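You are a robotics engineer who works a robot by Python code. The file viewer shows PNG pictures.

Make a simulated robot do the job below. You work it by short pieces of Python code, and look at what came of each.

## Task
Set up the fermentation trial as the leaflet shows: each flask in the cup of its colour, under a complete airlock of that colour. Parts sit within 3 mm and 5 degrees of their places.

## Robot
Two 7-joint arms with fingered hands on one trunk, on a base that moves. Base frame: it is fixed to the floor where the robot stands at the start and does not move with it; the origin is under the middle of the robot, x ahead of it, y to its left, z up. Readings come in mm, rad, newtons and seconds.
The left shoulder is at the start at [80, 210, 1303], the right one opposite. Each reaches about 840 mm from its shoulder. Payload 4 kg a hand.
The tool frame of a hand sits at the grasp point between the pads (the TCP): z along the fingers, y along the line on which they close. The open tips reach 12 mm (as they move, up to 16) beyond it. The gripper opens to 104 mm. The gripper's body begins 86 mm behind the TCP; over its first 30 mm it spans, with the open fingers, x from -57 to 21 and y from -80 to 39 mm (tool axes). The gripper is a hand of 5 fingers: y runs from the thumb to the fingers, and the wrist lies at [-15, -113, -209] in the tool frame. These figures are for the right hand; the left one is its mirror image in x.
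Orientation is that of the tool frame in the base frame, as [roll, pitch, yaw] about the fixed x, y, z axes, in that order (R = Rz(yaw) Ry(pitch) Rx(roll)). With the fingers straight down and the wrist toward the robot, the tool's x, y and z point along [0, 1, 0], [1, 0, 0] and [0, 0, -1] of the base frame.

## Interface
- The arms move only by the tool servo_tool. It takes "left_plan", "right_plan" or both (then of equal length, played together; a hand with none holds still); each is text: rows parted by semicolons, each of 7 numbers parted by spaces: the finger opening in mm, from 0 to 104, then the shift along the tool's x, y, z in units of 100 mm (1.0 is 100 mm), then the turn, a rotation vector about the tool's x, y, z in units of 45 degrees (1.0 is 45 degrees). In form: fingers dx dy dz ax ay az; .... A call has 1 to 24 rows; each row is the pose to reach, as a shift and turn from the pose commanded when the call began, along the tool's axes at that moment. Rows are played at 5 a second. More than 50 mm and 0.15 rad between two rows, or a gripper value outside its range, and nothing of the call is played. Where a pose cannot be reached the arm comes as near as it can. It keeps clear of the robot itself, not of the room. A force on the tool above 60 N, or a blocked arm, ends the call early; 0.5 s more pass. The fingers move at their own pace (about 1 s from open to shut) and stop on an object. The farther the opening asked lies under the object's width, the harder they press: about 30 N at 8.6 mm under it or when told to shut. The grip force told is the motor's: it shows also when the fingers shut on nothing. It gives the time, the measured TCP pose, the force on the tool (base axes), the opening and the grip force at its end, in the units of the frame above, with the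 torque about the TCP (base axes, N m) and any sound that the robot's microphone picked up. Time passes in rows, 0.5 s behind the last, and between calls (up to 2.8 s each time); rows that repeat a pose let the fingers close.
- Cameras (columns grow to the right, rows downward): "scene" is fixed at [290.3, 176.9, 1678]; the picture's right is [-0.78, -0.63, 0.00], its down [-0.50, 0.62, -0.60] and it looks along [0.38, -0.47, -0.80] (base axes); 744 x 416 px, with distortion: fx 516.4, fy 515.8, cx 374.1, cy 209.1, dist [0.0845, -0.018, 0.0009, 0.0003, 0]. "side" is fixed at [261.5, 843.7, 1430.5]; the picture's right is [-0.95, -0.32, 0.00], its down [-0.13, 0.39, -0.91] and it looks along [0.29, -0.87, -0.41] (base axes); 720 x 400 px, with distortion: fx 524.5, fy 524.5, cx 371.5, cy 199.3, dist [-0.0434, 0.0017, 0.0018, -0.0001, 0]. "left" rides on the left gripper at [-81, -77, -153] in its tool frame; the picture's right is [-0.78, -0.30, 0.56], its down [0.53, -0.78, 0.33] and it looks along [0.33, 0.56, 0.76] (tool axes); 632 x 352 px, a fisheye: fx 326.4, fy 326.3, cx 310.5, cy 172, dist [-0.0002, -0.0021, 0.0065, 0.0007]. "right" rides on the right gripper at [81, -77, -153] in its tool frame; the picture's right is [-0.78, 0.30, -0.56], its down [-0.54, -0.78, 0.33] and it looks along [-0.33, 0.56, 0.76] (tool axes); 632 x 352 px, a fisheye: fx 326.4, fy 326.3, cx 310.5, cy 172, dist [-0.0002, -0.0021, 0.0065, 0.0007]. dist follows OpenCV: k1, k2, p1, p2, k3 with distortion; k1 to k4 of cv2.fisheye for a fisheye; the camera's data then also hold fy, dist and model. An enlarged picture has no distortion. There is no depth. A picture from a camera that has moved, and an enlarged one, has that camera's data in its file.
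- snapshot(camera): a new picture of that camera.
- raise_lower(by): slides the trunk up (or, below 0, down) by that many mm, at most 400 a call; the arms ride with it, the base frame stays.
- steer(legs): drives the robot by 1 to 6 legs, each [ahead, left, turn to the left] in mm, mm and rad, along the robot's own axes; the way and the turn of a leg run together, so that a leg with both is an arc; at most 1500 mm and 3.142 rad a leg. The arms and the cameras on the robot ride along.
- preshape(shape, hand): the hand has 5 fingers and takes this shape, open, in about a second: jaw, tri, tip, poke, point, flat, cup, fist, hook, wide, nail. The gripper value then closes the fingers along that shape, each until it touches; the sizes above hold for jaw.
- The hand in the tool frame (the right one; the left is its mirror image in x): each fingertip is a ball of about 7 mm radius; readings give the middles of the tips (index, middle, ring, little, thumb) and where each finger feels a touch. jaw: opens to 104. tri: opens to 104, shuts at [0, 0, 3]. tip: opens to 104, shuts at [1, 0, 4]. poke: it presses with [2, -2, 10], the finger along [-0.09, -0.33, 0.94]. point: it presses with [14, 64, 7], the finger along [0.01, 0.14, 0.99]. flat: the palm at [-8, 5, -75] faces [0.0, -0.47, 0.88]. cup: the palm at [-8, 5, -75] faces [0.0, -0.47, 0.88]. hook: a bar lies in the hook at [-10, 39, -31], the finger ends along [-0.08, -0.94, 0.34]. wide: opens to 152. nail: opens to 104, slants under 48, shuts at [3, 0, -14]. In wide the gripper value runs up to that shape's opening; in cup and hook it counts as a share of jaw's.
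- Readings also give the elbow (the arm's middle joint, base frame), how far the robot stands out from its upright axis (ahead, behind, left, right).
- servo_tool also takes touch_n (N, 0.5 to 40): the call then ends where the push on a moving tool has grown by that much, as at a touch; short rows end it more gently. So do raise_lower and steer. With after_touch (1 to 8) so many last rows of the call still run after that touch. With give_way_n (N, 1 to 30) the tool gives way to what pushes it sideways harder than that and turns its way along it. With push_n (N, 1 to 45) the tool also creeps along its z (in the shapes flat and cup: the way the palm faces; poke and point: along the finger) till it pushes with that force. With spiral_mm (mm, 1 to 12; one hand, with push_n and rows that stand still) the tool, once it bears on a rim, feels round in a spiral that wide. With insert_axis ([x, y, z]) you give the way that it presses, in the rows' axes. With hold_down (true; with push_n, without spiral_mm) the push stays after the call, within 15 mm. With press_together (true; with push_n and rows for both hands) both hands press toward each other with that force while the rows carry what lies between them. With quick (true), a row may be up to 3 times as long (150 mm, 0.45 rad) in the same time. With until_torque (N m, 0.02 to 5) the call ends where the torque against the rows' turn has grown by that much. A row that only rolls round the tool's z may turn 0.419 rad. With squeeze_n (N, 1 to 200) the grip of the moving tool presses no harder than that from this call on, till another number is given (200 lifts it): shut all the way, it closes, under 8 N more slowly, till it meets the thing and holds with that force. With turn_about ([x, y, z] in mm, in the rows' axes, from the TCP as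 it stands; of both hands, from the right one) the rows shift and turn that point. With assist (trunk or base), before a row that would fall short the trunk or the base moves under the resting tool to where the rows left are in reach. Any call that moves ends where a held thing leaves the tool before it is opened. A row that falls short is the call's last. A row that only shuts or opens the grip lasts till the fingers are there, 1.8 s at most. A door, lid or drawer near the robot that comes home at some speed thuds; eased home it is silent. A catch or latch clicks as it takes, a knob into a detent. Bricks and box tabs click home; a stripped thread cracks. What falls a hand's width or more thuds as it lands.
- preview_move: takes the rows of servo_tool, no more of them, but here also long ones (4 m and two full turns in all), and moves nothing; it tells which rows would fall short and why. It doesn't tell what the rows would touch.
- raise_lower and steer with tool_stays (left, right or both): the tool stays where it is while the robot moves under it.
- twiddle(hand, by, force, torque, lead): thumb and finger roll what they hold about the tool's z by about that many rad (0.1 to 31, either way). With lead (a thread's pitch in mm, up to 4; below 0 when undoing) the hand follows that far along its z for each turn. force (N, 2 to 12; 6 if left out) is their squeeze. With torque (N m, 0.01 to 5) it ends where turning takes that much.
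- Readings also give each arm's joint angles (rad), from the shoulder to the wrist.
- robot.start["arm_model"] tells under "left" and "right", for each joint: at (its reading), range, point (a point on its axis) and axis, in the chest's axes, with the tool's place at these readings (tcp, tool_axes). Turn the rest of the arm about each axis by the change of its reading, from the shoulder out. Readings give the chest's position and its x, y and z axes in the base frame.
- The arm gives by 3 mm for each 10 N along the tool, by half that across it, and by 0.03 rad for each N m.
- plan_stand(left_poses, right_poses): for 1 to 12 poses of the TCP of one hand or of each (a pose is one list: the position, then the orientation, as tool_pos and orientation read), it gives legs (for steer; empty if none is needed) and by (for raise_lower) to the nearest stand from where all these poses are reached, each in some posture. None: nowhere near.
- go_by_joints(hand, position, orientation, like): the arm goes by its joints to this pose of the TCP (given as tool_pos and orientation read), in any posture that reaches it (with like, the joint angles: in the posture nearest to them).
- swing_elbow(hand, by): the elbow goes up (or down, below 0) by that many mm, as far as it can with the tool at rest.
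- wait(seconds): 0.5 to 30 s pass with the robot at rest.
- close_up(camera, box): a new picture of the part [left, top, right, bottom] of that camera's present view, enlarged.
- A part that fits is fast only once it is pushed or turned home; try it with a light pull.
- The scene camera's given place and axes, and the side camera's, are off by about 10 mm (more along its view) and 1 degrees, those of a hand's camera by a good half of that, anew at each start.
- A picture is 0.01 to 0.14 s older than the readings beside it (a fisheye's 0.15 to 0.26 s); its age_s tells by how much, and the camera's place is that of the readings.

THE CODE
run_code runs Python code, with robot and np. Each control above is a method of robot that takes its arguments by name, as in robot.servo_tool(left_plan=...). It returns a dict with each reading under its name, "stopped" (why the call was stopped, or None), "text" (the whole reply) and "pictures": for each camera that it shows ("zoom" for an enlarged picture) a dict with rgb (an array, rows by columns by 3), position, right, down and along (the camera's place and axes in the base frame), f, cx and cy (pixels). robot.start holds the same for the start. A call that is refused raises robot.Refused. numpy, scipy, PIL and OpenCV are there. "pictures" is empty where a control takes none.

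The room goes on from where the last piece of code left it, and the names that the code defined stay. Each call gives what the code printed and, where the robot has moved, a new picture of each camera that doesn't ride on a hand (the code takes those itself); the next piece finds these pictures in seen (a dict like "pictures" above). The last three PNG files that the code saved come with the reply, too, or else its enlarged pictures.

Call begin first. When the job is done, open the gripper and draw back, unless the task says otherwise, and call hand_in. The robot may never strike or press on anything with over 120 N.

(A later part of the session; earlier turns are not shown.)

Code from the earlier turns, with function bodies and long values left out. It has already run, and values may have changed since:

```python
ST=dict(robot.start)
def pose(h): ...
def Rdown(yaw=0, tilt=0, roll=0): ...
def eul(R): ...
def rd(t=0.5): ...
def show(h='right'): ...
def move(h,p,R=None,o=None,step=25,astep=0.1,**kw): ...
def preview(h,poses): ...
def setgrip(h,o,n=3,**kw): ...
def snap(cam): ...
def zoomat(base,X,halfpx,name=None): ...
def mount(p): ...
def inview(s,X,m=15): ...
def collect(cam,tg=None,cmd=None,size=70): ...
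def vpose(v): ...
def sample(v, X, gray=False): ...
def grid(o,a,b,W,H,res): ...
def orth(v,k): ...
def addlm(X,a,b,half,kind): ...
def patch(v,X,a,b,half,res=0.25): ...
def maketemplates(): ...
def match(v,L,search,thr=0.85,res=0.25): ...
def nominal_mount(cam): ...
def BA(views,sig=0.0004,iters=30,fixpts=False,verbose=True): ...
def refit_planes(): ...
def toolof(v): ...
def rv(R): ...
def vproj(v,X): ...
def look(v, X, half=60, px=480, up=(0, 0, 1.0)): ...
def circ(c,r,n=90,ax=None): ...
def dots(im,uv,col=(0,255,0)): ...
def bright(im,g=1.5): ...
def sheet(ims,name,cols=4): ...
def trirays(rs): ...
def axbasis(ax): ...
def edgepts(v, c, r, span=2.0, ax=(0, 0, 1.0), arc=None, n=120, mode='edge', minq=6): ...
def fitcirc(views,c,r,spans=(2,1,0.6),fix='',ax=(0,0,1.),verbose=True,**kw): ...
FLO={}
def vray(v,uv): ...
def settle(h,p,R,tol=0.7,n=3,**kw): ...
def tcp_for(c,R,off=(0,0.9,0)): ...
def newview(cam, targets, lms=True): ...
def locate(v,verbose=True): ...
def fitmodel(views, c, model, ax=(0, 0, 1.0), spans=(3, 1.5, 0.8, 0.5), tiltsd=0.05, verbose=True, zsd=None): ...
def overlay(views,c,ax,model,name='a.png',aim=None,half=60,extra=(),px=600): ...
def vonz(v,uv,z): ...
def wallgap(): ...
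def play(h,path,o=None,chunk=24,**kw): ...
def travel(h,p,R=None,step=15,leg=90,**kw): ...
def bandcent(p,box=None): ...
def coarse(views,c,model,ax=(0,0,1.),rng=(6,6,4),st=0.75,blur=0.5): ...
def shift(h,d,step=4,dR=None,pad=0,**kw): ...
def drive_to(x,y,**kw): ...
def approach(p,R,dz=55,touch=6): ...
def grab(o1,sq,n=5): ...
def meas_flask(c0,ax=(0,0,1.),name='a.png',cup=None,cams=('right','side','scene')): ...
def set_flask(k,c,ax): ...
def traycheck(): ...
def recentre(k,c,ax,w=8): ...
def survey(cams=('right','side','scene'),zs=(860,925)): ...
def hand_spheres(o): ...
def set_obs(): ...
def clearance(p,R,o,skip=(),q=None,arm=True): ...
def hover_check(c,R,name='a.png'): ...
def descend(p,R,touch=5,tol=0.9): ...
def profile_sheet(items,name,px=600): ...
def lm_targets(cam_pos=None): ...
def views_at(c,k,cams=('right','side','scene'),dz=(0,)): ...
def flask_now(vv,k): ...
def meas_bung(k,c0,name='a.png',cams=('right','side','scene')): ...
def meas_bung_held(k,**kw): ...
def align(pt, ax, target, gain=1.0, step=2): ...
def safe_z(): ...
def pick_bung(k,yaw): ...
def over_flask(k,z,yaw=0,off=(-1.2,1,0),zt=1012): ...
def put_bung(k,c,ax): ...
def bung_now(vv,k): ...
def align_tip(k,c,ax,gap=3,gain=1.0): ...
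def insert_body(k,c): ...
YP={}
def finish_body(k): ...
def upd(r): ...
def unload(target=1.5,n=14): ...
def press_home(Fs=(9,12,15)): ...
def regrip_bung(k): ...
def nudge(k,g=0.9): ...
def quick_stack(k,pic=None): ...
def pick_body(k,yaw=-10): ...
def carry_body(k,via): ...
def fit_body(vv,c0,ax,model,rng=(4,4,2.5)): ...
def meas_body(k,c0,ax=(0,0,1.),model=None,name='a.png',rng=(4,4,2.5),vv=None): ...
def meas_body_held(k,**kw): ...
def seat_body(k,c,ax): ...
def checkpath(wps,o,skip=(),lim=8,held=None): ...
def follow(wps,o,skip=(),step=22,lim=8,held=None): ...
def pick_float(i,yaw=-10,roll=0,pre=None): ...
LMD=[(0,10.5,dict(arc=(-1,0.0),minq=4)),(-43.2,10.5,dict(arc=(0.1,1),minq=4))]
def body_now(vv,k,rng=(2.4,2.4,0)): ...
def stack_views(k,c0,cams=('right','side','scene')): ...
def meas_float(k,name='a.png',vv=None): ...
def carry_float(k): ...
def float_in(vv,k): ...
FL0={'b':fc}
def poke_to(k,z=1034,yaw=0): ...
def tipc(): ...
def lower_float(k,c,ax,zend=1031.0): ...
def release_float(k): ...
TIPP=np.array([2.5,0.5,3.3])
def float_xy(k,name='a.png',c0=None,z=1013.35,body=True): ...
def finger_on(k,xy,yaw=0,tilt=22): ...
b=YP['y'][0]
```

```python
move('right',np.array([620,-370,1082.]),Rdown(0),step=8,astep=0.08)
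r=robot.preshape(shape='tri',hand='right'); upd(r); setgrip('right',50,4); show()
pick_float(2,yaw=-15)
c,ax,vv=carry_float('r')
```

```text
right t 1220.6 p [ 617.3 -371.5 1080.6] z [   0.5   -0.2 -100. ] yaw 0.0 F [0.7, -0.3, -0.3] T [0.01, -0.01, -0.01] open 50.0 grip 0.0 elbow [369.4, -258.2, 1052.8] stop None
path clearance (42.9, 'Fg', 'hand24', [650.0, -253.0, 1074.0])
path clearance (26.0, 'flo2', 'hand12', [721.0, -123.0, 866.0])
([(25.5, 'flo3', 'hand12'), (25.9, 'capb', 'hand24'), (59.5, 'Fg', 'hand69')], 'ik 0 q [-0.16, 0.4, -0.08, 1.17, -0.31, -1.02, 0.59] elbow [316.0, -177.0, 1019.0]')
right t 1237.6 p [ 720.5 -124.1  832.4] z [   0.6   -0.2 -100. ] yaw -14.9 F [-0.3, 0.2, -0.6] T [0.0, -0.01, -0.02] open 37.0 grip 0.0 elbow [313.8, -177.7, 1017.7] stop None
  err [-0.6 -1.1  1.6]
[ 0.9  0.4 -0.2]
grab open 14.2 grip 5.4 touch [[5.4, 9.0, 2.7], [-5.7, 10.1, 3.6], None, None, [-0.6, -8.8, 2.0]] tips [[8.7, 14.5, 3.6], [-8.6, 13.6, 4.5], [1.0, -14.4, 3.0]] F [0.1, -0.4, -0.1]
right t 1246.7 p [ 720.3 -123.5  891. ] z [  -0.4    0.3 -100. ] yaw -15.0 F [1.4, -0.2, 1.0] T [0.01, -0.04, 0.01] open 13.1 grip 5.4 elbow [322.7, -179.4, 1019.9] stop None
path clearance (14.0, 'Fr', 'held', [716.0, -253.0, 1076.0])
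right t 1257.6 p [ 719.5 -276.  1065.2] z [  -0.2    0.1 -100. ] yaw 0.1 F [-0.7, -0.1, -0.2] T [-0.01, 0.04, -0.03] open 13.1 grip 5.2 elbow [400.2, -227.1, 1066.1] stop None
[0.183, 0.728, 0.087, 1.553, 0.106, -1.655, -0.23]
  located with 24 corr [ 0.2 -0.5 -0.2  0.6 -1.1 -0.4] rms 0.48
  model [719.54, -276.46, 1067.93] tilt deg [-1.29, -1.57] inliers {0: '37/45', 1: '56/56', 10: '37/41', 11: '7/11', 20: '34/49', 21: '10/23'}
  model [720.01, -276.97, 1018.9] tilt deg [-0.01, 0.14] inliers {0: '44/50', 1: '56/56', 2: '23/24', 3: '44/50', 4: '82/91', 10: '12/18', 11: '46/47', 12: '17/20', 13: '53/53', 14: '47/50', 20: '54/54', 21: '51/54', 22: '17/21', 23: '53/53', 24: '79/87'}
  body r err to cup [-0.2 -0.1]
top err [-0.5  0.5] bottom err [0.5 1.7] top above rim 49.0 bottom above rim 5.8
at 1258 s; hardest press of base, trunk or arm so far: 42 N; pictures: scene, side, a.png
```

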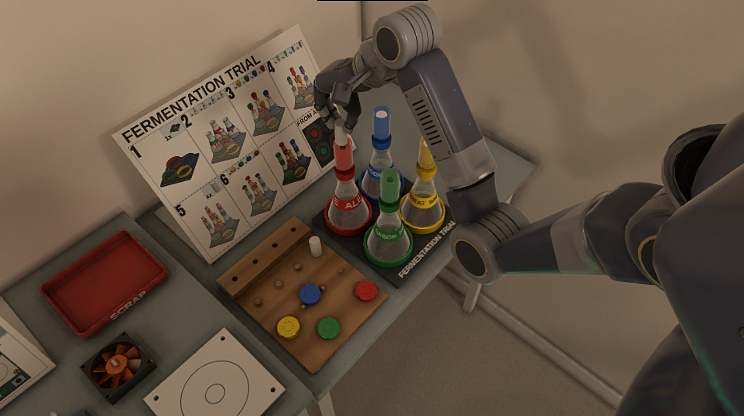

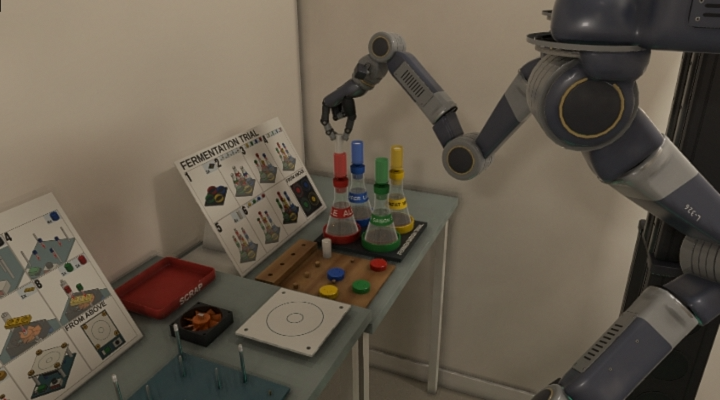

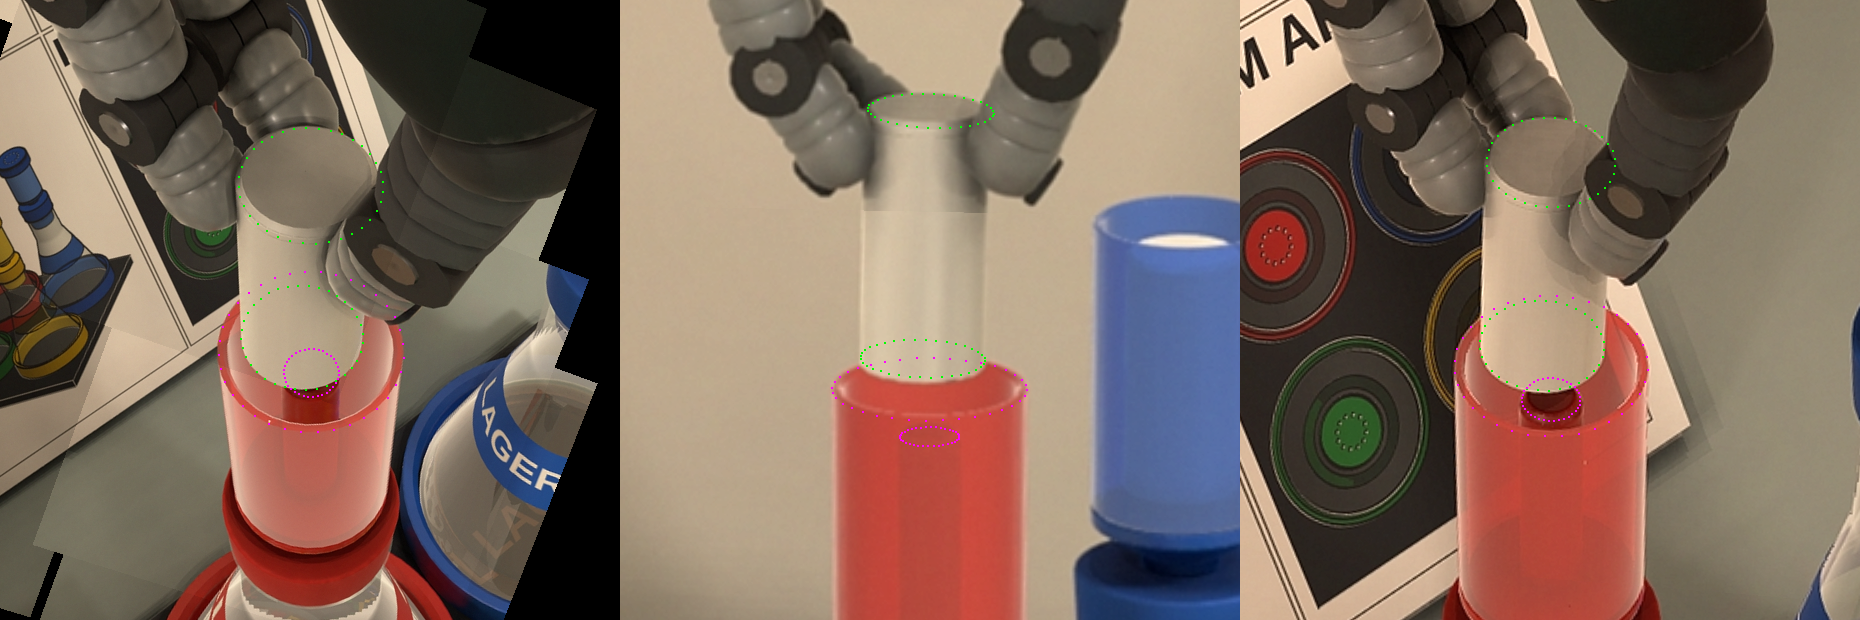

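```python
def held_top(k,zguess):
    b=YP[k][0]; vv=stack_views(k,np.r_[b[:2],zguess]); b=body_now(vv,k)
    M=[(0,10.5,dict(arc=(-1,0.15),minq=4))]
    top=coarse(vv,np.r_[b[:2],zguess],M,rng=(3.2,3.2,2.4),st=0.4,blur=0.35)
    c,_=fitmodel(vv,top,M,spans=(0.8,0.6,0.5),tiltsd=0.003)
    overlay(vv,c,np.array([0,0,1.]),LMD,'a.png',aim=b-[0,0,10],half=42,extra=[(b,16.4)],px=620)
    print('  held top rel body',c-b); return c-b
def put_float(k,c,ax):
    b=YP[k][0]
    align(c-ax*43.2,ax,np.array([b[0],b[1],1021.0]),gain=0.9)
    r=shift('right',[0,0,-27],step=1.5,touch_n=2); rd(); show()
    return held_top(k,1037.2)
e=put_float('r',c,ax)
```

```text
right t 1263.4 p [ 721.  -276.5 1034.5] z [  -1.8   -2.2 -100. ] yaw 0.2 F [-0.3, 0.3, 0.3] T [0.01, -0.02, 0.02] open 13.9 grip 5.3 elbow [385.5, -222.4, 1053.2] stop None
  located with 22 corr [-0.7  0.  -0.1 -0.6  1.   0.6] rms 0.37
  model [719.95, -277.07, 1019.01] tilt deg [0.01, 0.06] inliers {0: '49/51', 1: '56/56', 2: '24/24', 3: '46/50', 4: '61/68', 10: '9/12', 11: '44/49', 12: '18/21', 13: '48/51', 14: '37/40', 20: '55/55', 21: '54/55', 22: '19/23', 23: '56/56', 24: '31/36'}
  body r err to cup [-0.3 -0.3]
  model [721.53, -275.79, 1036.4] tilt deg [0.01, 0.02] inliers {0: '49/61', 10: '35/37', 20: '50/57'}
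  held top rel body [ 1.6  1.3 17.4]
at 1263 s; hardest press of base, trunk or arm so far: 42 N; pictures: scene, side, a.png
```

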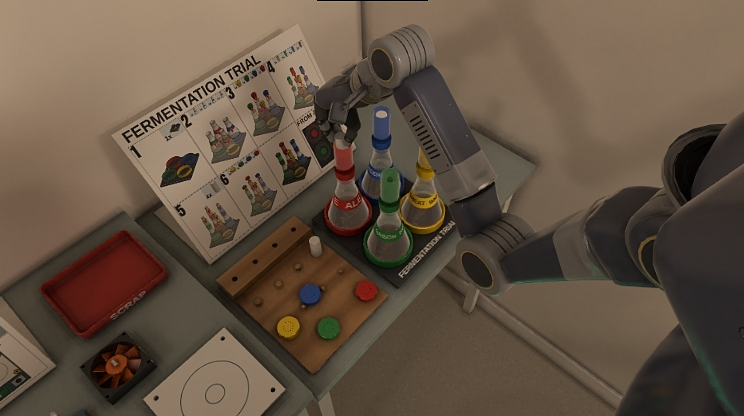

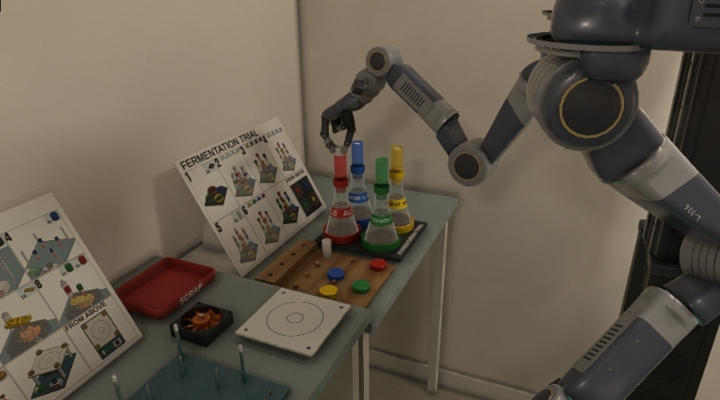

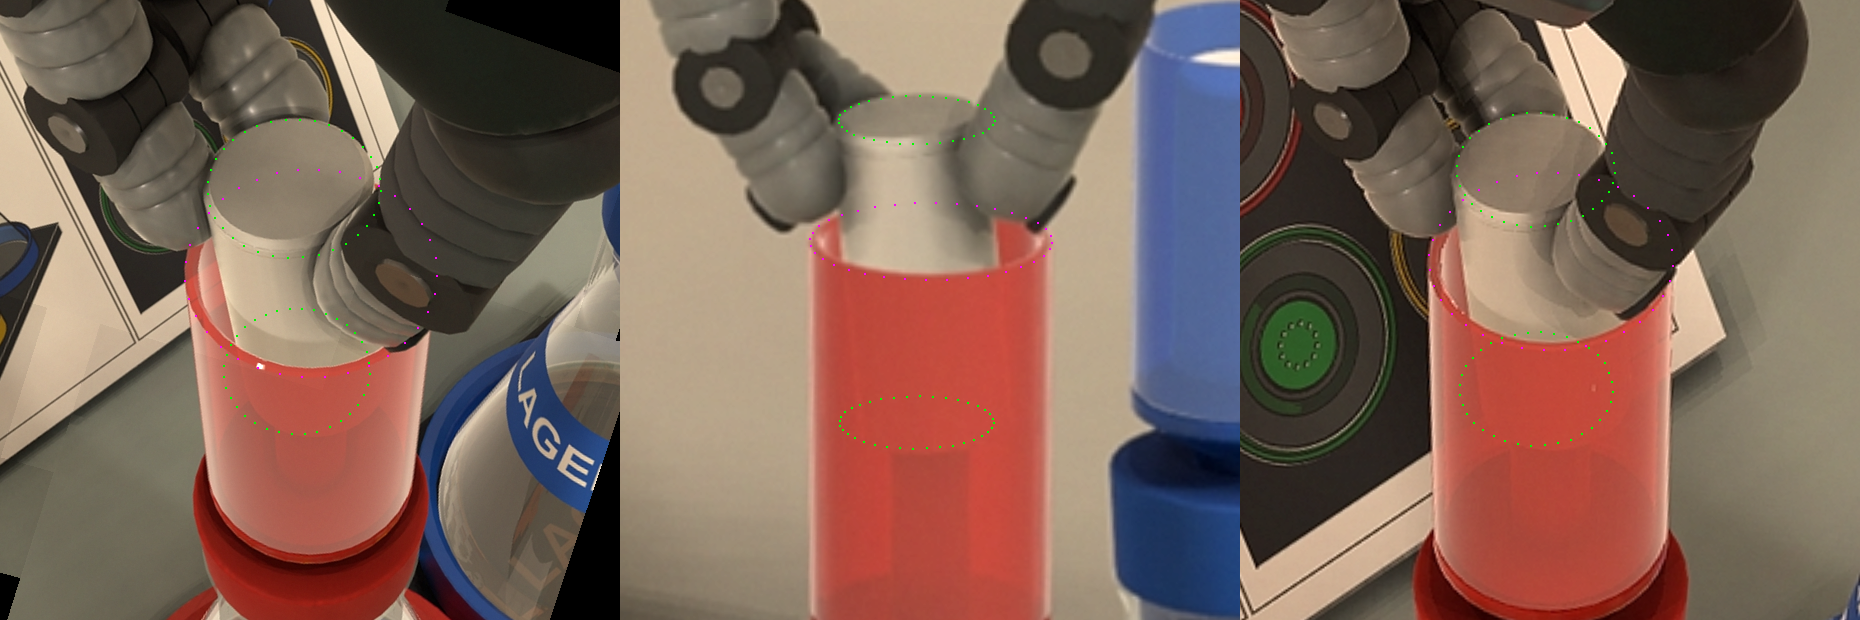

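```python
shift('right',[-1.3,-1.0,-2.2],step=0.5,touch_n=2); rd()
e=held_top('r',1034.3)
setgrip('right',32,5); shift('right',[0,0,32],step=4); rd(); show()
e=float_xy('r','b.png')
```

```text
located with 23 corr [-0.1 -0.  -0.6  0.   0.3 -0. ] rms 0.4
  model [720.06, -277.14, 1018.82] tilt deg [0.05, 0.11] inliers {0: '49/51', 1: '56/56', 2: '20/22', 3: '45/47', 4: '52/57', 10: '7/16', 11: '47/48', 12: '18/20', 13: '54/54', 14: '43/46', 20: '55/55', 21: '54/54', 22: '20/24', 23: '54/54', 24: '33/47'}
  body r err to cup [-0.2 -0.3]
  model [719.88, -277.32, 1034.9] tilt deg [-0.02, 0.0] inliers {0: '49/58', 10: '29/30', 20: '46/59'}
  held top rel body [-0.2 -0.2 16.1]
right t 1270.5 p [ 717.8 -274.3 1064.6] z [  -1.8   -2.2 -100. ] yaw 0.2 F [-0.3, 0.4, -0.2] T [0.0, -0.04, 0.01] open 30.9 grip 0.0 elbow [398.4, -224.7, 1064.2] stop None
  located with 26 corr [ 0.2 -1.2 -0.6 -1.3  0.2  0.2] rms 0.38
  model [719.84, -277.0, 1019.08] tilt deg [-0.03, 0.09] inliers {0: '47/50', 1: '56/56', 2: '19/22', 3: '45/47', 4: '97/103', 10: '12/12', 11: '48/50', 12: '13/21', 13: '47/51', 14: '66/68', 20: '55/55', 21: '53/54', 22: '18/21', 23: '55/55', 24: '83/88'}
  body r err to cup [-0.4 -0.2]
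  model [719.99, -279.53, 1012.83] tilt deg [-0.0, 0.0] inliers {0: '66/66', 10: '28/34', 20: '66/66'}
  float r rel body [ 0.1 -2.5 -6.3]
at 1271 s; hardest press of base, trunk or arm so far: 42 N; pictures: scene, side, a.png, b.png
```

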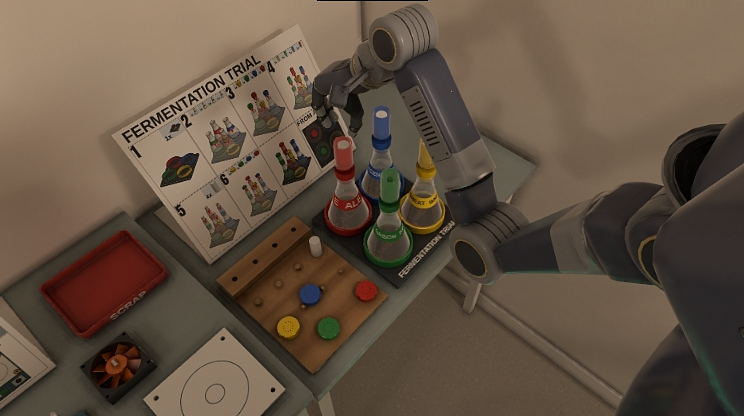

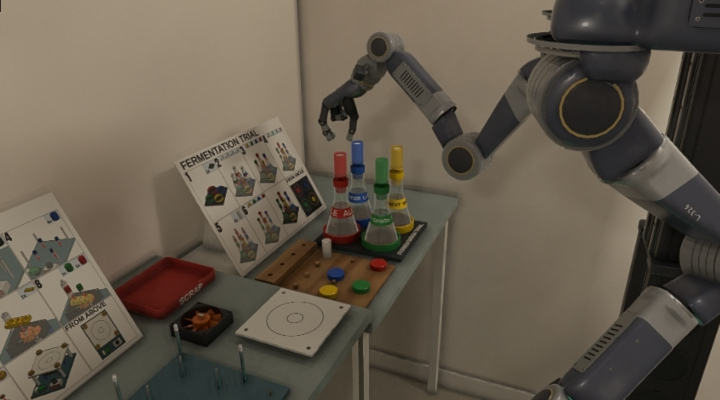

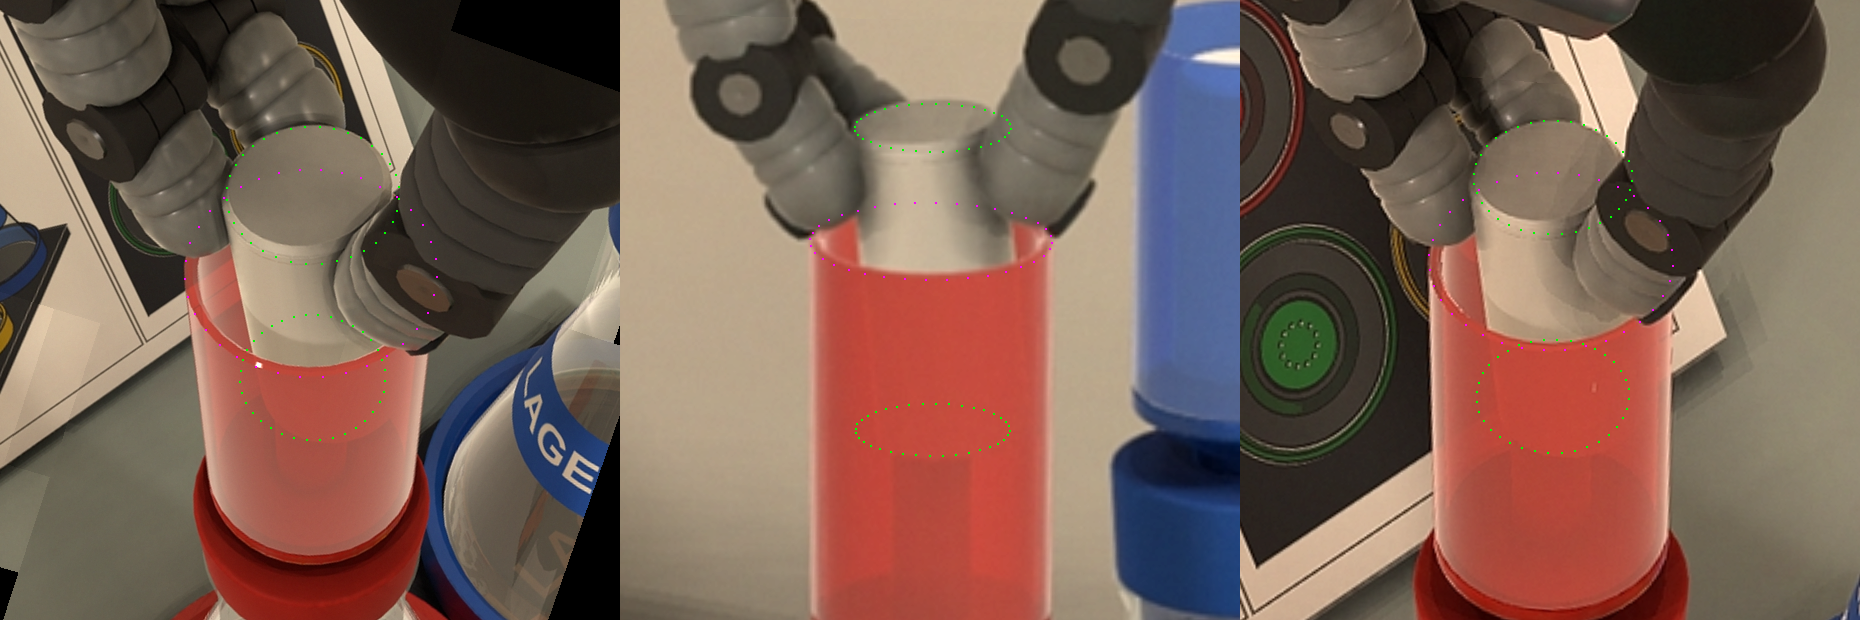

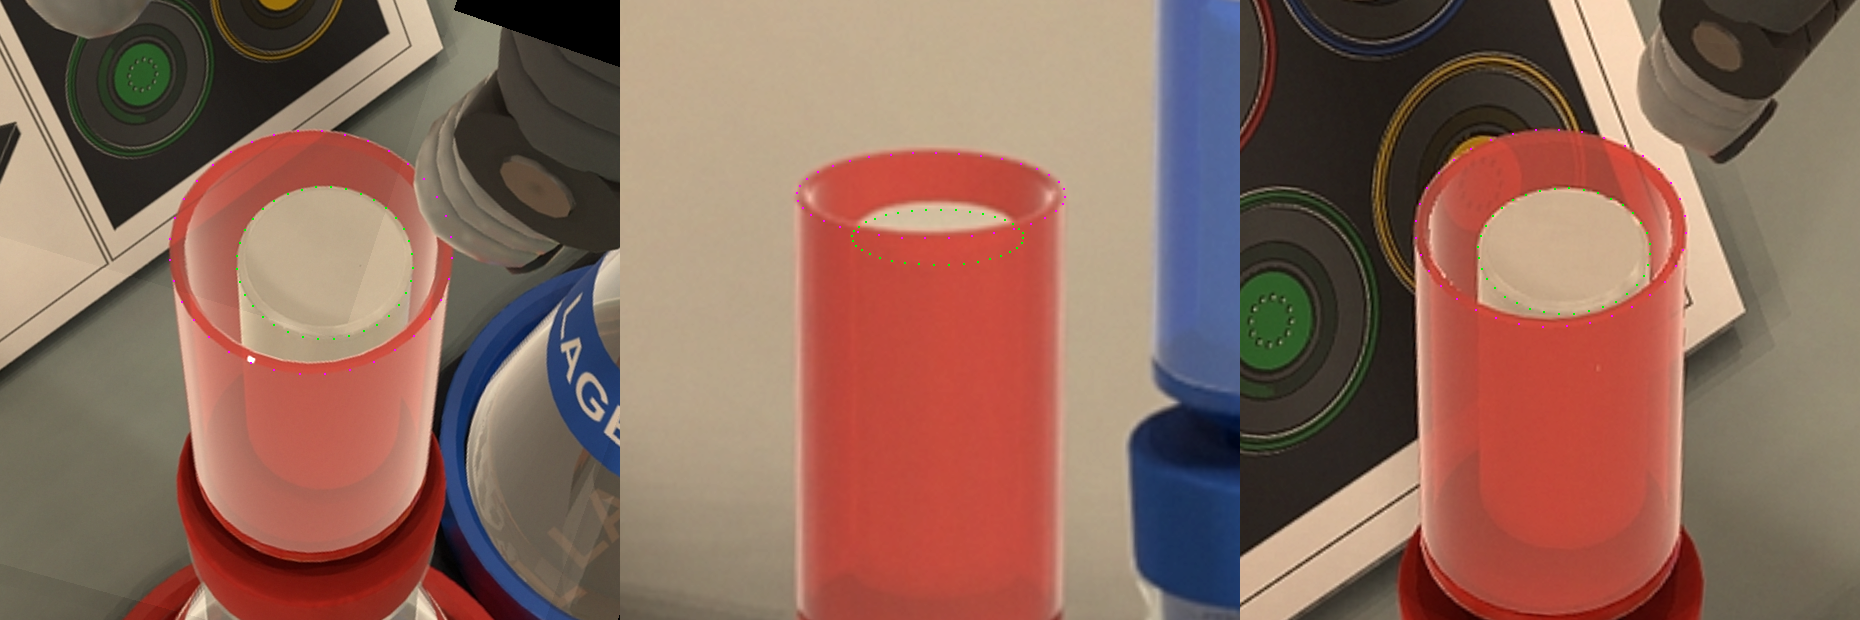

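```python
i=3
for yaw in (-20,-30,-45,-60,-75,-90):
    for roll in (0,-8,8):
        for tilt in (0,):
            R=Rdown(yaw,tilt,roll); pg=np.r_[FLO[i][:2],827.3]-R@np.array([-0.5,0.9,3.5])
            cl,info=clearance(pg,R,38,skip=('flo3',)); cl2,_=clearance(pg+[0,0,50],R,38,skip=('flo3',))
            print(yaw,roll,cl[:2],cl2[:1],info)
```

```text
-20 0 [(10.7, 'Fr', 'hand45'), (22.8, 'Fg', 'hand69')] [(20.4, 'Fr', 'hand49')] ik 0 q [-0.1, 0.38, -0.03, 1.21, -0.31, -1.02, 0.56] elbow [308.0, -185.0, 1016.0]
-20 -8 [(19.4, 'Fr', 'hand45'), (50.0, 'Fg', 'hand69')] [(29.7, 'Fr', 'hand45')] ik 0 q [-0.11, 0.43, -0.11, 1.14, -0.44, -1.1, 0.63] elbow [323.0, -183.0, 1021.0]
-20 8 [(-1.5, 'Fg', 'hand69'), (4.0, 'Fr', 'hand45')] [(7.3, 'Fr', 'hand60')] ik 0 q [-0.07, 0.33, 0.03, 1.25, -0.16, -0.94, 0.48] elbow [296.0, -186.0, 1012.0]
-30 0 [(11.2, 'Fr', 'hand45'), (43.8, 'Fg', 'hand69')] [(20.4, 'Fr', 'hand60')] ik 0 q [-0.13, 0.41, -0.06, 1.17, -0.43, -1.09, 0.81] elbow [317.0, -181.0, 1019.0]
-30 -8 [(18.8, 'Fr', 'hand45'), (52.1, 'capb', 'hand25')] [(29.1, 'Fr', 'hand45')] ik 0 q [-0.14, 0.48, -0.13, 1.08, -0.51, -1.19, 0.85] elbow [336.0, -179.0, 1027.0]
-30 8 [(5.7, 'Fr', 'hand45'), (22.0, 'Fg', 'hand69')] [(9.3, 'Fr', 'hand60')] ik 0 q [-0.11, 0.34, 0.01, 1.24, -0.32, -0.99, 0.76] elbow [299.0, -183.0, 1013.0]
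-45 0 [(17.2, 'Fr', 'hand45'), (50.0, 'capb', 'hand24')] [(24.0, 'Fr', 'hand60')] ik 0 q [-0.16, 0.48, -0.09, 1.08, -0.53, -1.23, 1.13] elbow [336.0, -175.0, 1027.0]
-45 -8 [(22.1, 'Fr', 'hand45'), (49.7, 'capb', 'hand25')] [(32.6, 'Fr', 'hand45')] ik 0 q [-0.17, 0.57, -0.16, 0.94, -0.56, -1.33, 1.13] elbow [361.0, -171.0, 1039.0]
-45 8 [(14.4, 'Fr', 'hand45'), (46.8, 'Fg', 'hand62')] [(17.8, 'Fr', 'hand60')] ik 0 q [-0.15, 0.39, -0.04, 1.18, -0.49, -1.12, 1.13] elbow [311.0, -179.0, 1017.0]
-60 0 [(15.9, 'Fr', 'hand19'), (49.7, 'capb', 'hand24')] [(27.8, 'Fr', 'hand19')] ik 0 q [-0.2, 0.57, -0.11, 0.94, -0.58, -1.38, 1.42] elbow [360.0, -167.0, 1039.0]
-60 -8 [(20.6, 'Fr', 'hand15'), (49.7, 'capb', 'hand24')] [(33.0, 'Fr', 'hand19')] ik 0 q [-0.2, 0.69, -0.16, 0.76, -0.56, -1.45, 1.4] elbow [389.0, -161.0, 1058.0]
-60 8 [(11.1, 'Fr', 'hand19'), (44.4, 'Fg', 'hand47')] [(23.1, 'Fr', 'hand19')] ik 0 q [-0.19, 0.46, -0.07, 1.08, -0.58, -1.27, 1.45] elbow [332.0, -172.0, 1025.0]
-75 0 [(10.8, 'Fr', 'hand19'), (50.8, 'Fg', 'hand45')] [(22.7, 'Fr', 'hand19')] ik 0 q [-0.22, 0.69, -0.12, 0.76, -0.57, -1.49, 1.68] elbow [388.0, -157.0, 1058.0]
-75 -8 [(13.4, 'Fr', 'hand19'), (51.7, 'capb', 'hand24')] [(25.3, 'Fr', 'hand19')] ik 0 q [-0.22, 0.83, -0.17, 0.53, -0.51, -1.54, 1.65] elbow [421.0, -151.0, 1085.0]
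-75 8 [(9.0, 'Fr', 'hand19'), (43.5, 'Fg', 'hand47')] [(21.0, 'Fr', 'hand19')] ik 0 q [-0.23, 0.57, -0.09, 0.93, -0.61, -1.42, 1.73] elbow [359.0, -162.0, 1039.0]
-90 0 [(11.8, 'Fr', 'hand7'), (54.2, 'Fg', 'hand45')] [(23.7, 'Fr', 'hand7')] ik 0 q [-0.23, 0.83, -0.13, 0.53, -0.52, -1.57, 1.93] elbow [420.0, -148.0, 1085.0]
-90 -8 [(11.4, 'Fr', 'hand19'), (55.6, 'capb', 'hand24')] [(23.3, 'Fr', 'hand19')] ik 0 q [-0.24, 1.03, -0.23, 0.18, -0.37, -1.53, 1.92] elbow [459.0, -140.0, 1131.0]
-90 8 [(11.3, 'Fr', 'hand7'), (49.1, 'Fg', 'hand47')] [(23.2, 'Fr', 'hand7')] ik 0 q [-0.25, 0.69, -0.1, 0.74, -0.59, -1.53, 1.99] elbow [389.0, -151.0, 1059.0]
at 1271 s; hardest press of base, trunk or arm so far: 42 N; pictures: none, as the robot has not moved
```

```python
shift('right',[0,0,15],step=6)
setgrip('right',50,2)
pick_float(3,yaw=-40,roll=-3)
c,ax,vv=carry_float('g')
```

```text
path clearance (49.3, 'Fr', 'hand12', [715.0, -251.0, 1079.0])
path clearance (25.9, 'Fr', 'hand60', [718.0, -172.0, 866.0])
([(16.6, 'Fr', 'hand45'), (50.5, 'capb', 'hand25'), (60.2, 'Fg', 'hand43')], 'ik 0 q [-0.19, 0.48, -0.05, 1.07, -0.55, -1.22, 1.02] elbow [336.0, -170.0, 1027.0]')
right t 1289.4 p [ 718.5 -170.9  829.9] z [ -3.5  -3.  -99.9] yaw -40.1 F [-0.5, 0.1, 0.5] T [-0.01, 0.02, 0.03] open 38.1 grip 0.1 elbow [336.8, -169.9, 1026.7] stop None
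  err [ 0.4  1.6 -0.9]
[0.5 0.5 0.1]
grab open 15.0 grip 4.2 touch [[7.7, 7.9, 2.9], [-6.4, 7.0, 2.9], None, None, [0.5, -10.1, 2.2]] tips [[9.8, 13.2, 4.4], [-8.8, 12.3, 3.6], [-0.1, -15.9, 3.2]] F [0.0, 0.7, -0.4]
right t 1297.8 p [ 718.9 -171.3  893.4] z [ -3.   -3.9 -99.9] yaw -40.1 F [-0.9, 0.0, 0.0] T [0.0, -0.02, 0.01] open 14.1 grip 4.9 elbow [345.5, -169.6, 1030.5] stop None
path clearance (14.0, 'Fg', 'held', [621.0, -249.0, 1076.0])
right t 1309.3 p [ 609.8 -266.9 1065.9] z [   0.2   -0.5 -100. ] yaw 0.0 F [-0.1, -0.5, 0.3] T [0.0, -0.01, -0.02] open 15.2 grip 5.4 elbow [341.1, -214.4, 1029.3] stop None
[0.188, 0.487, 0.14, 1.995, 0.14, -1.857, -0.26]
  located with 41 corr [ 0.1 -0.8  0.2  0.   0.1 -1.5] rms 0.42
  model [608.71, -267.35, 1069.73] tilt deg [1.56, 0.59] inliers {0: '38/44', 1: '56/56', 10: '29/31', 11: '15/16', 20: '31/45', 21: '25/41'}
  model [610.1, -269.12, 1018.9] tilt deg [-0.05, 0.11] inliers {0: '47/51', 1: '56/56', 2: '17/23', 3: '40/45', 4: '81/91', 10: '17/23', 11: '47/51', 12: '16/20', 13: '44/47', 14: '44/50', 20: '56/56', 21: '54/55', 22: '17/18', 23: '43/43', 24: '84/92'}
  body g err to cup [-0.5 -0.3]
top err [-1.4  1.8] bottom err [-2.6  1.3] top above rim 50.8 bottom above rim 7.6
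at 1309 s; hardest press of base, trunk or arm so far: 42 N; pictures: scene, side, a.png
```

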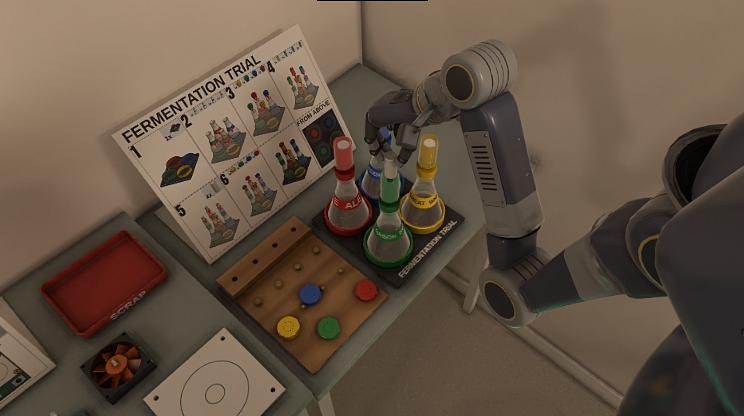

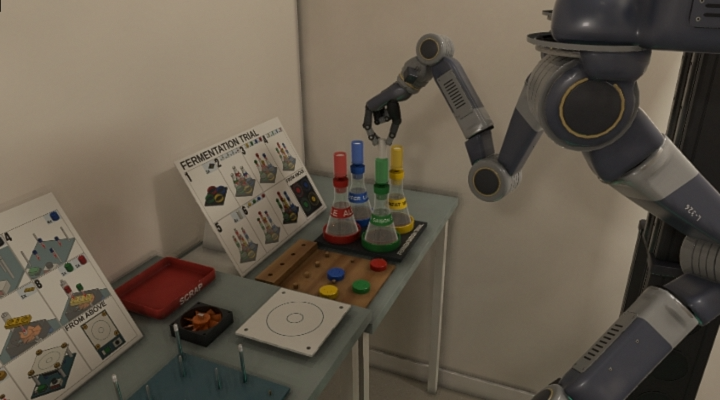

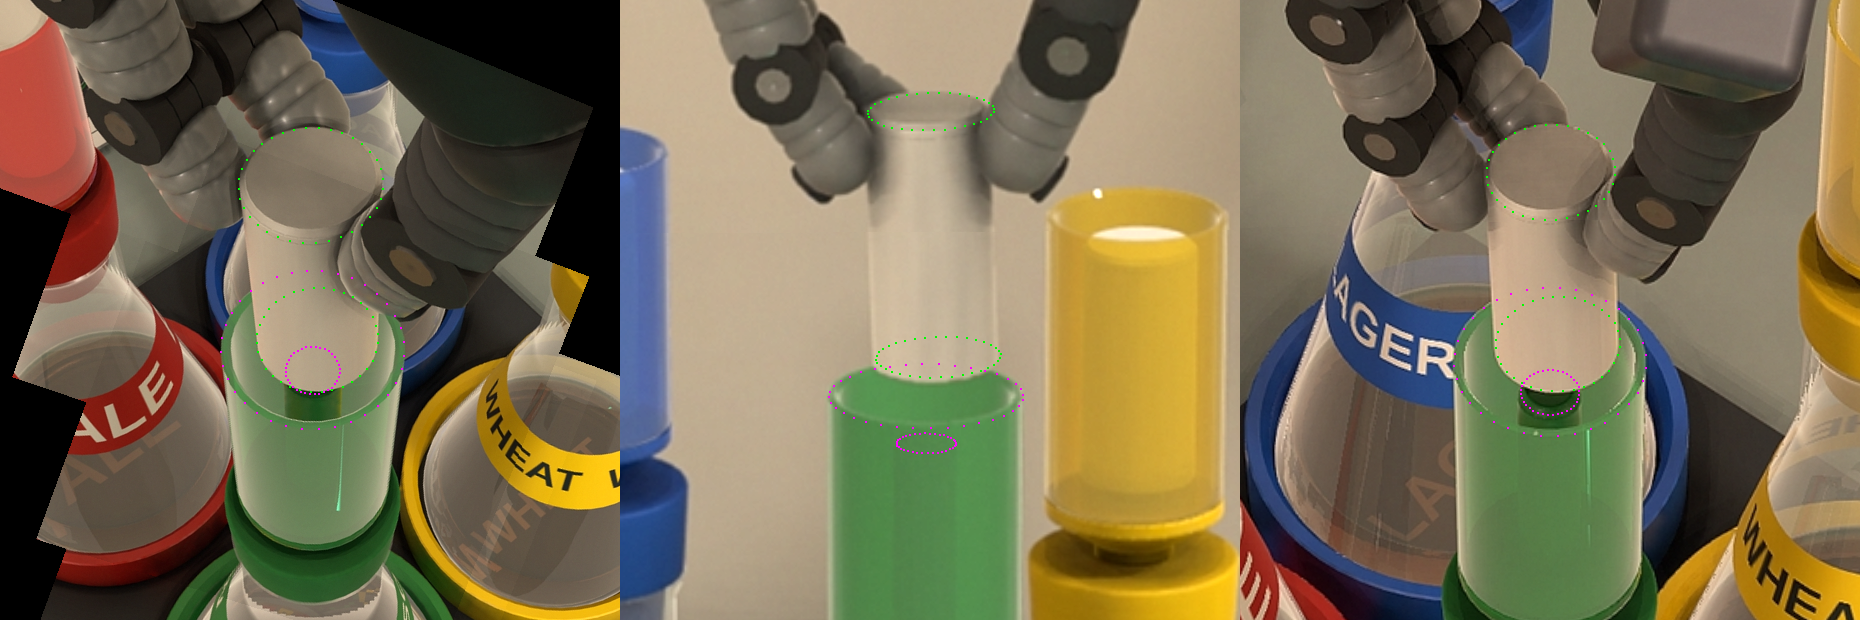

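```python
k='g'; b=YP[k][0]
align(c-ax*43.2,ax,np.array([b[0]-0.3,b[1],1022.0]),gain=0.6); rd()
c,ax,vv=meas_float(k,'b.png')
bot=c-ax*43.2
if np.linalg.norm(bot[:2]-YP[k][0][:2])<2.2:
    mid=c-ax*32; d=YP[k][0]-mid
    shift('right',[d[0]*0.8,d[1]*0.8,-4],step=1)
    r=shift('right',[0,0,1037-(c[2]-4)],step=1.5,touch_n=2); rd(); show()
    e=held_top(k,1037)
```

```text
located with 41 corr [ 0.5  0.3 -0.8 -0.3  0.1  0.8] rms 0.34
  model [611.52, -269.72, 1062.75] tilt deg [1.08, -0.99] inliers {0: '46/53', 1: '56/56', 10: '30/34', 11: '7/8', 20: '43/48', 21: '13/23'}
  model [610.07, -268.9, 1019.1] tilt deg [-0.05, 0.17] inliers {0: '45/49', 1: '56/56', 2: '22/24', 3: '40/45', 4: '75/83', 10: '16/20', 11: '49/52', 12: '14/19', 13: '50/53', 14: '45/51', 20: '57/57', 21: '54/56', 22: '16/19', 23: '39/39', 24: '81/85'}
  body g err to cup [-0.6 -0.1]
top err [ 1.5 -0.8] bottom err [ 0.6 -0.1] top above rim 43.6 bottom above rim 0.4
right t 1317.1 p [ 612.3 -268.9 1037.5] z [   1.8    0.  -100. ] yaw 0.1 F [0.3, 0.7, 0.7] T [0.01, -0.01, -0.01] open 12.6 grip 4.9 elbow [312.3, -204.9, 1015.3] stop None
  located with 40 corr [-0.7 -0.5 -1.1  0.2 -0.4  0.4] rms 0.55
  model [610.22, -269.02, 1018.93] tilt deg [0.02, 0.14] inliers {0: '47/52', 1: '56/56', 2: '19/19', 3: '38/42', 4: '55/59', 10: '17/25', 11: '47/50', 12: '16/19', 13: '47/47', 14: '49/53', 20: '56/56', 21: '55/56', 22: '16/19', 23: '41/41', 24: '55/60'}
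  body g err to cup [-0.4 -0.2]
  model [610.53, -268.85, 1038.12] tilt deg [-0.01, 0.01] inliers {0: '55/64', 10: '42/44', 20: '31/40'}
  held top rel body [ 0.3  0.2 19.2]
at 1317 s; hardest press of base, trunk or arm so far: 42 N; pictures: scene, side, b.png, a.png
```

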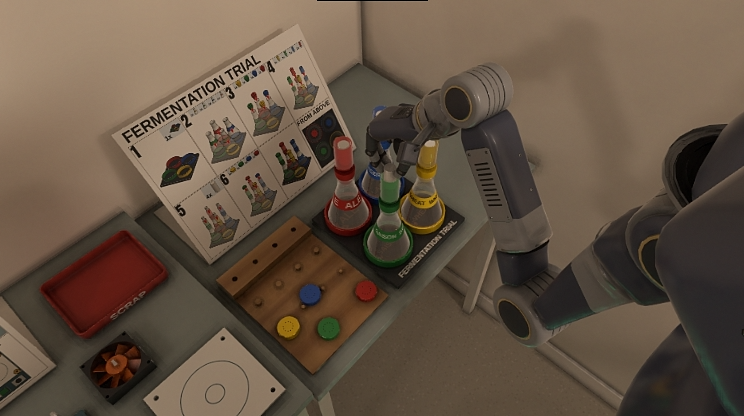

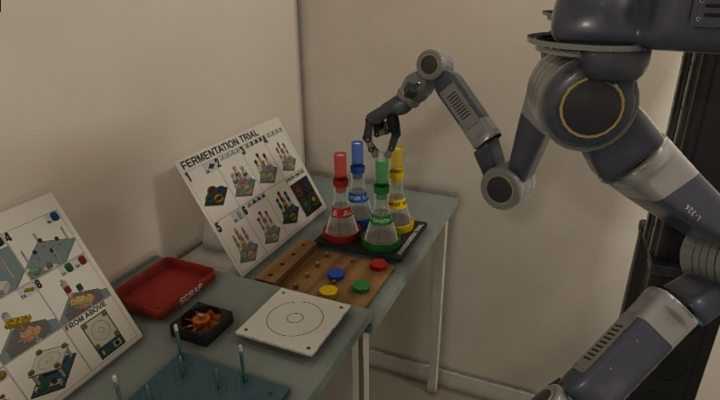

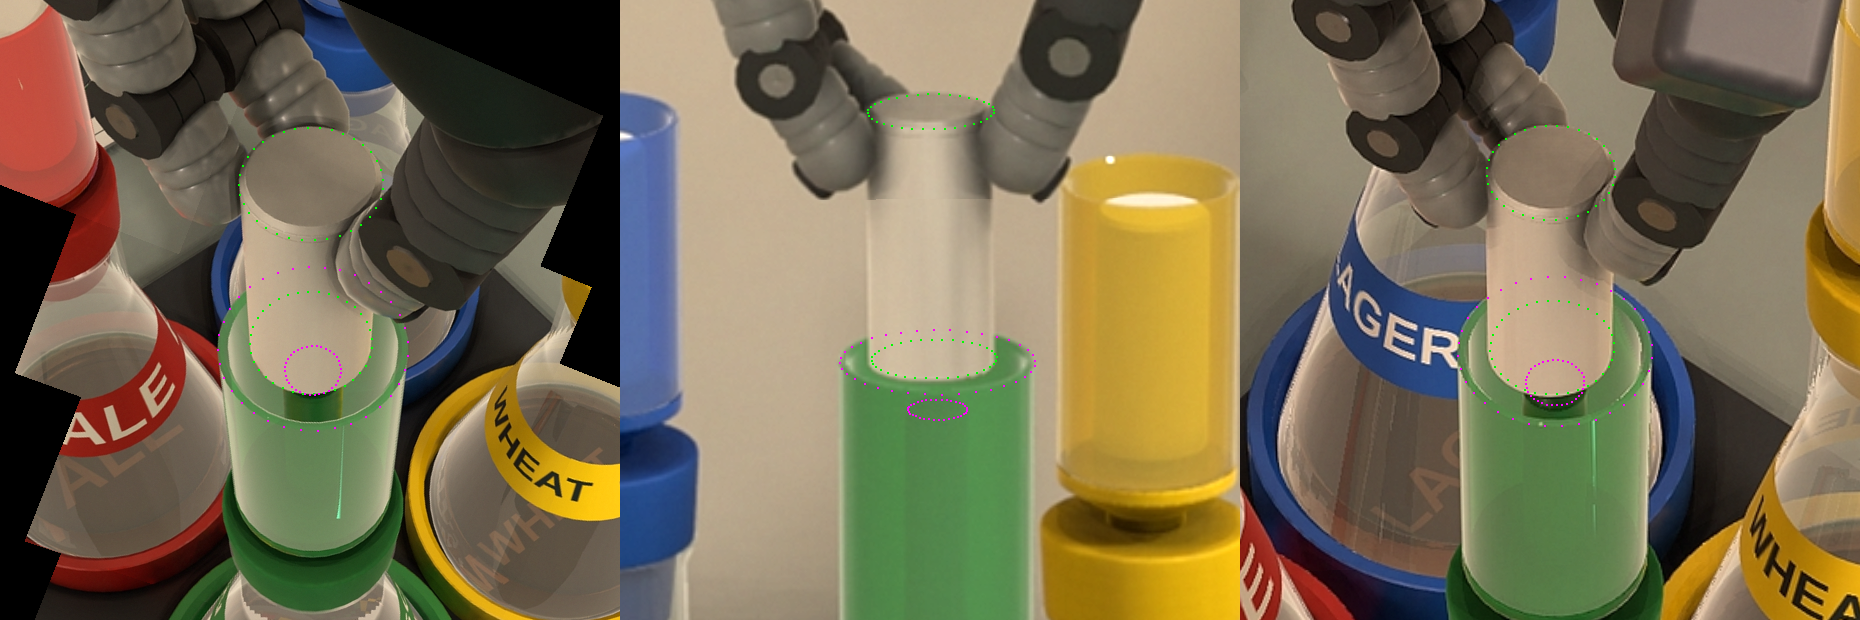

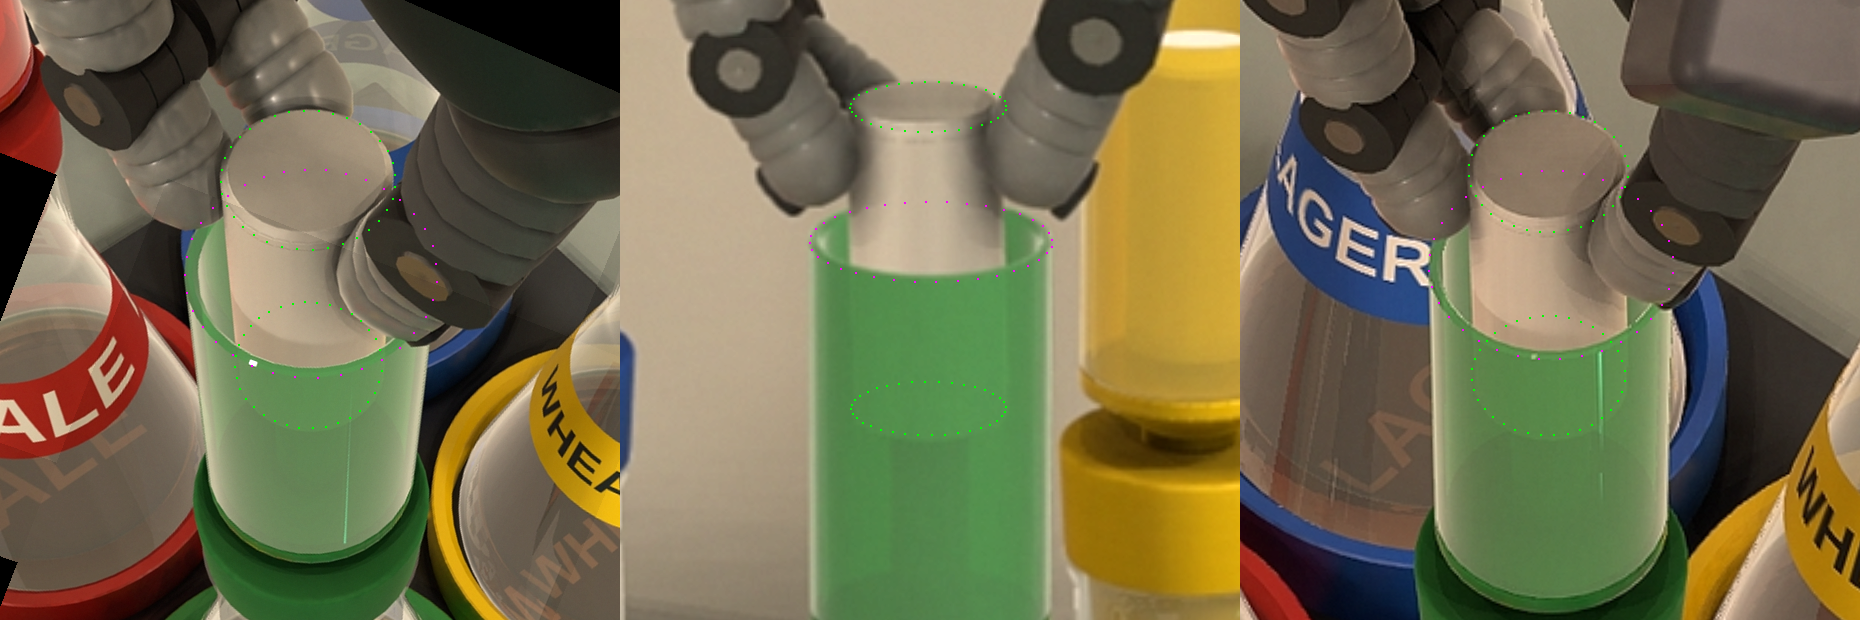

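```python
shift('right',[-0.2,0,-3.3],step=0.6,touch_n=2); rd()
setgrip('right',32,5); shift('right',[0,0,32],step=4); rd(); show()
e=float_xy('g')
```

```text
right t 1324.6 p [ 611.4 -268.5 1063.8] z [   1.8    0.  -100. ] yaw 0.1 F [-0.7, 0.0, 0.1] T [-0.02, -0.02, 0.03] open 31.2 grip 0.0 elbow [335.3, -213.1, 1025.3] stop None
  located with 41 corr [-0.2 -0.1  0.3 -0.5 -1.5  0.4] rms 0.43
  model [610.25, -268.96, 1019.1] tilt deg [0.03, 0.12] inliers {0: '47/50', 1: '56/56', 2: '15/21', 3: '40/48', 4: '104/107', 10: '18/24', 11: '49/49', 12: '16/19', 13: '53/53', 14: '69/74', 20: '54/56', 21: '55/56', 22: '14/19', 23: '46/48', 24: '81/98'}
  body g err to cup [-0.4 -0.2]
  model [610.38, -266.76, 1013.18] tilt deg [-0.0, -0.02] inliers {0: '66/66', 10: '33/33', 20: '65/65'}
  float g rel body [ 0.1  2.2 -5.9]
at 1325 s; hardest press of base, trunk or arm so far: 42 N; pictures: scene, side, a.png
```

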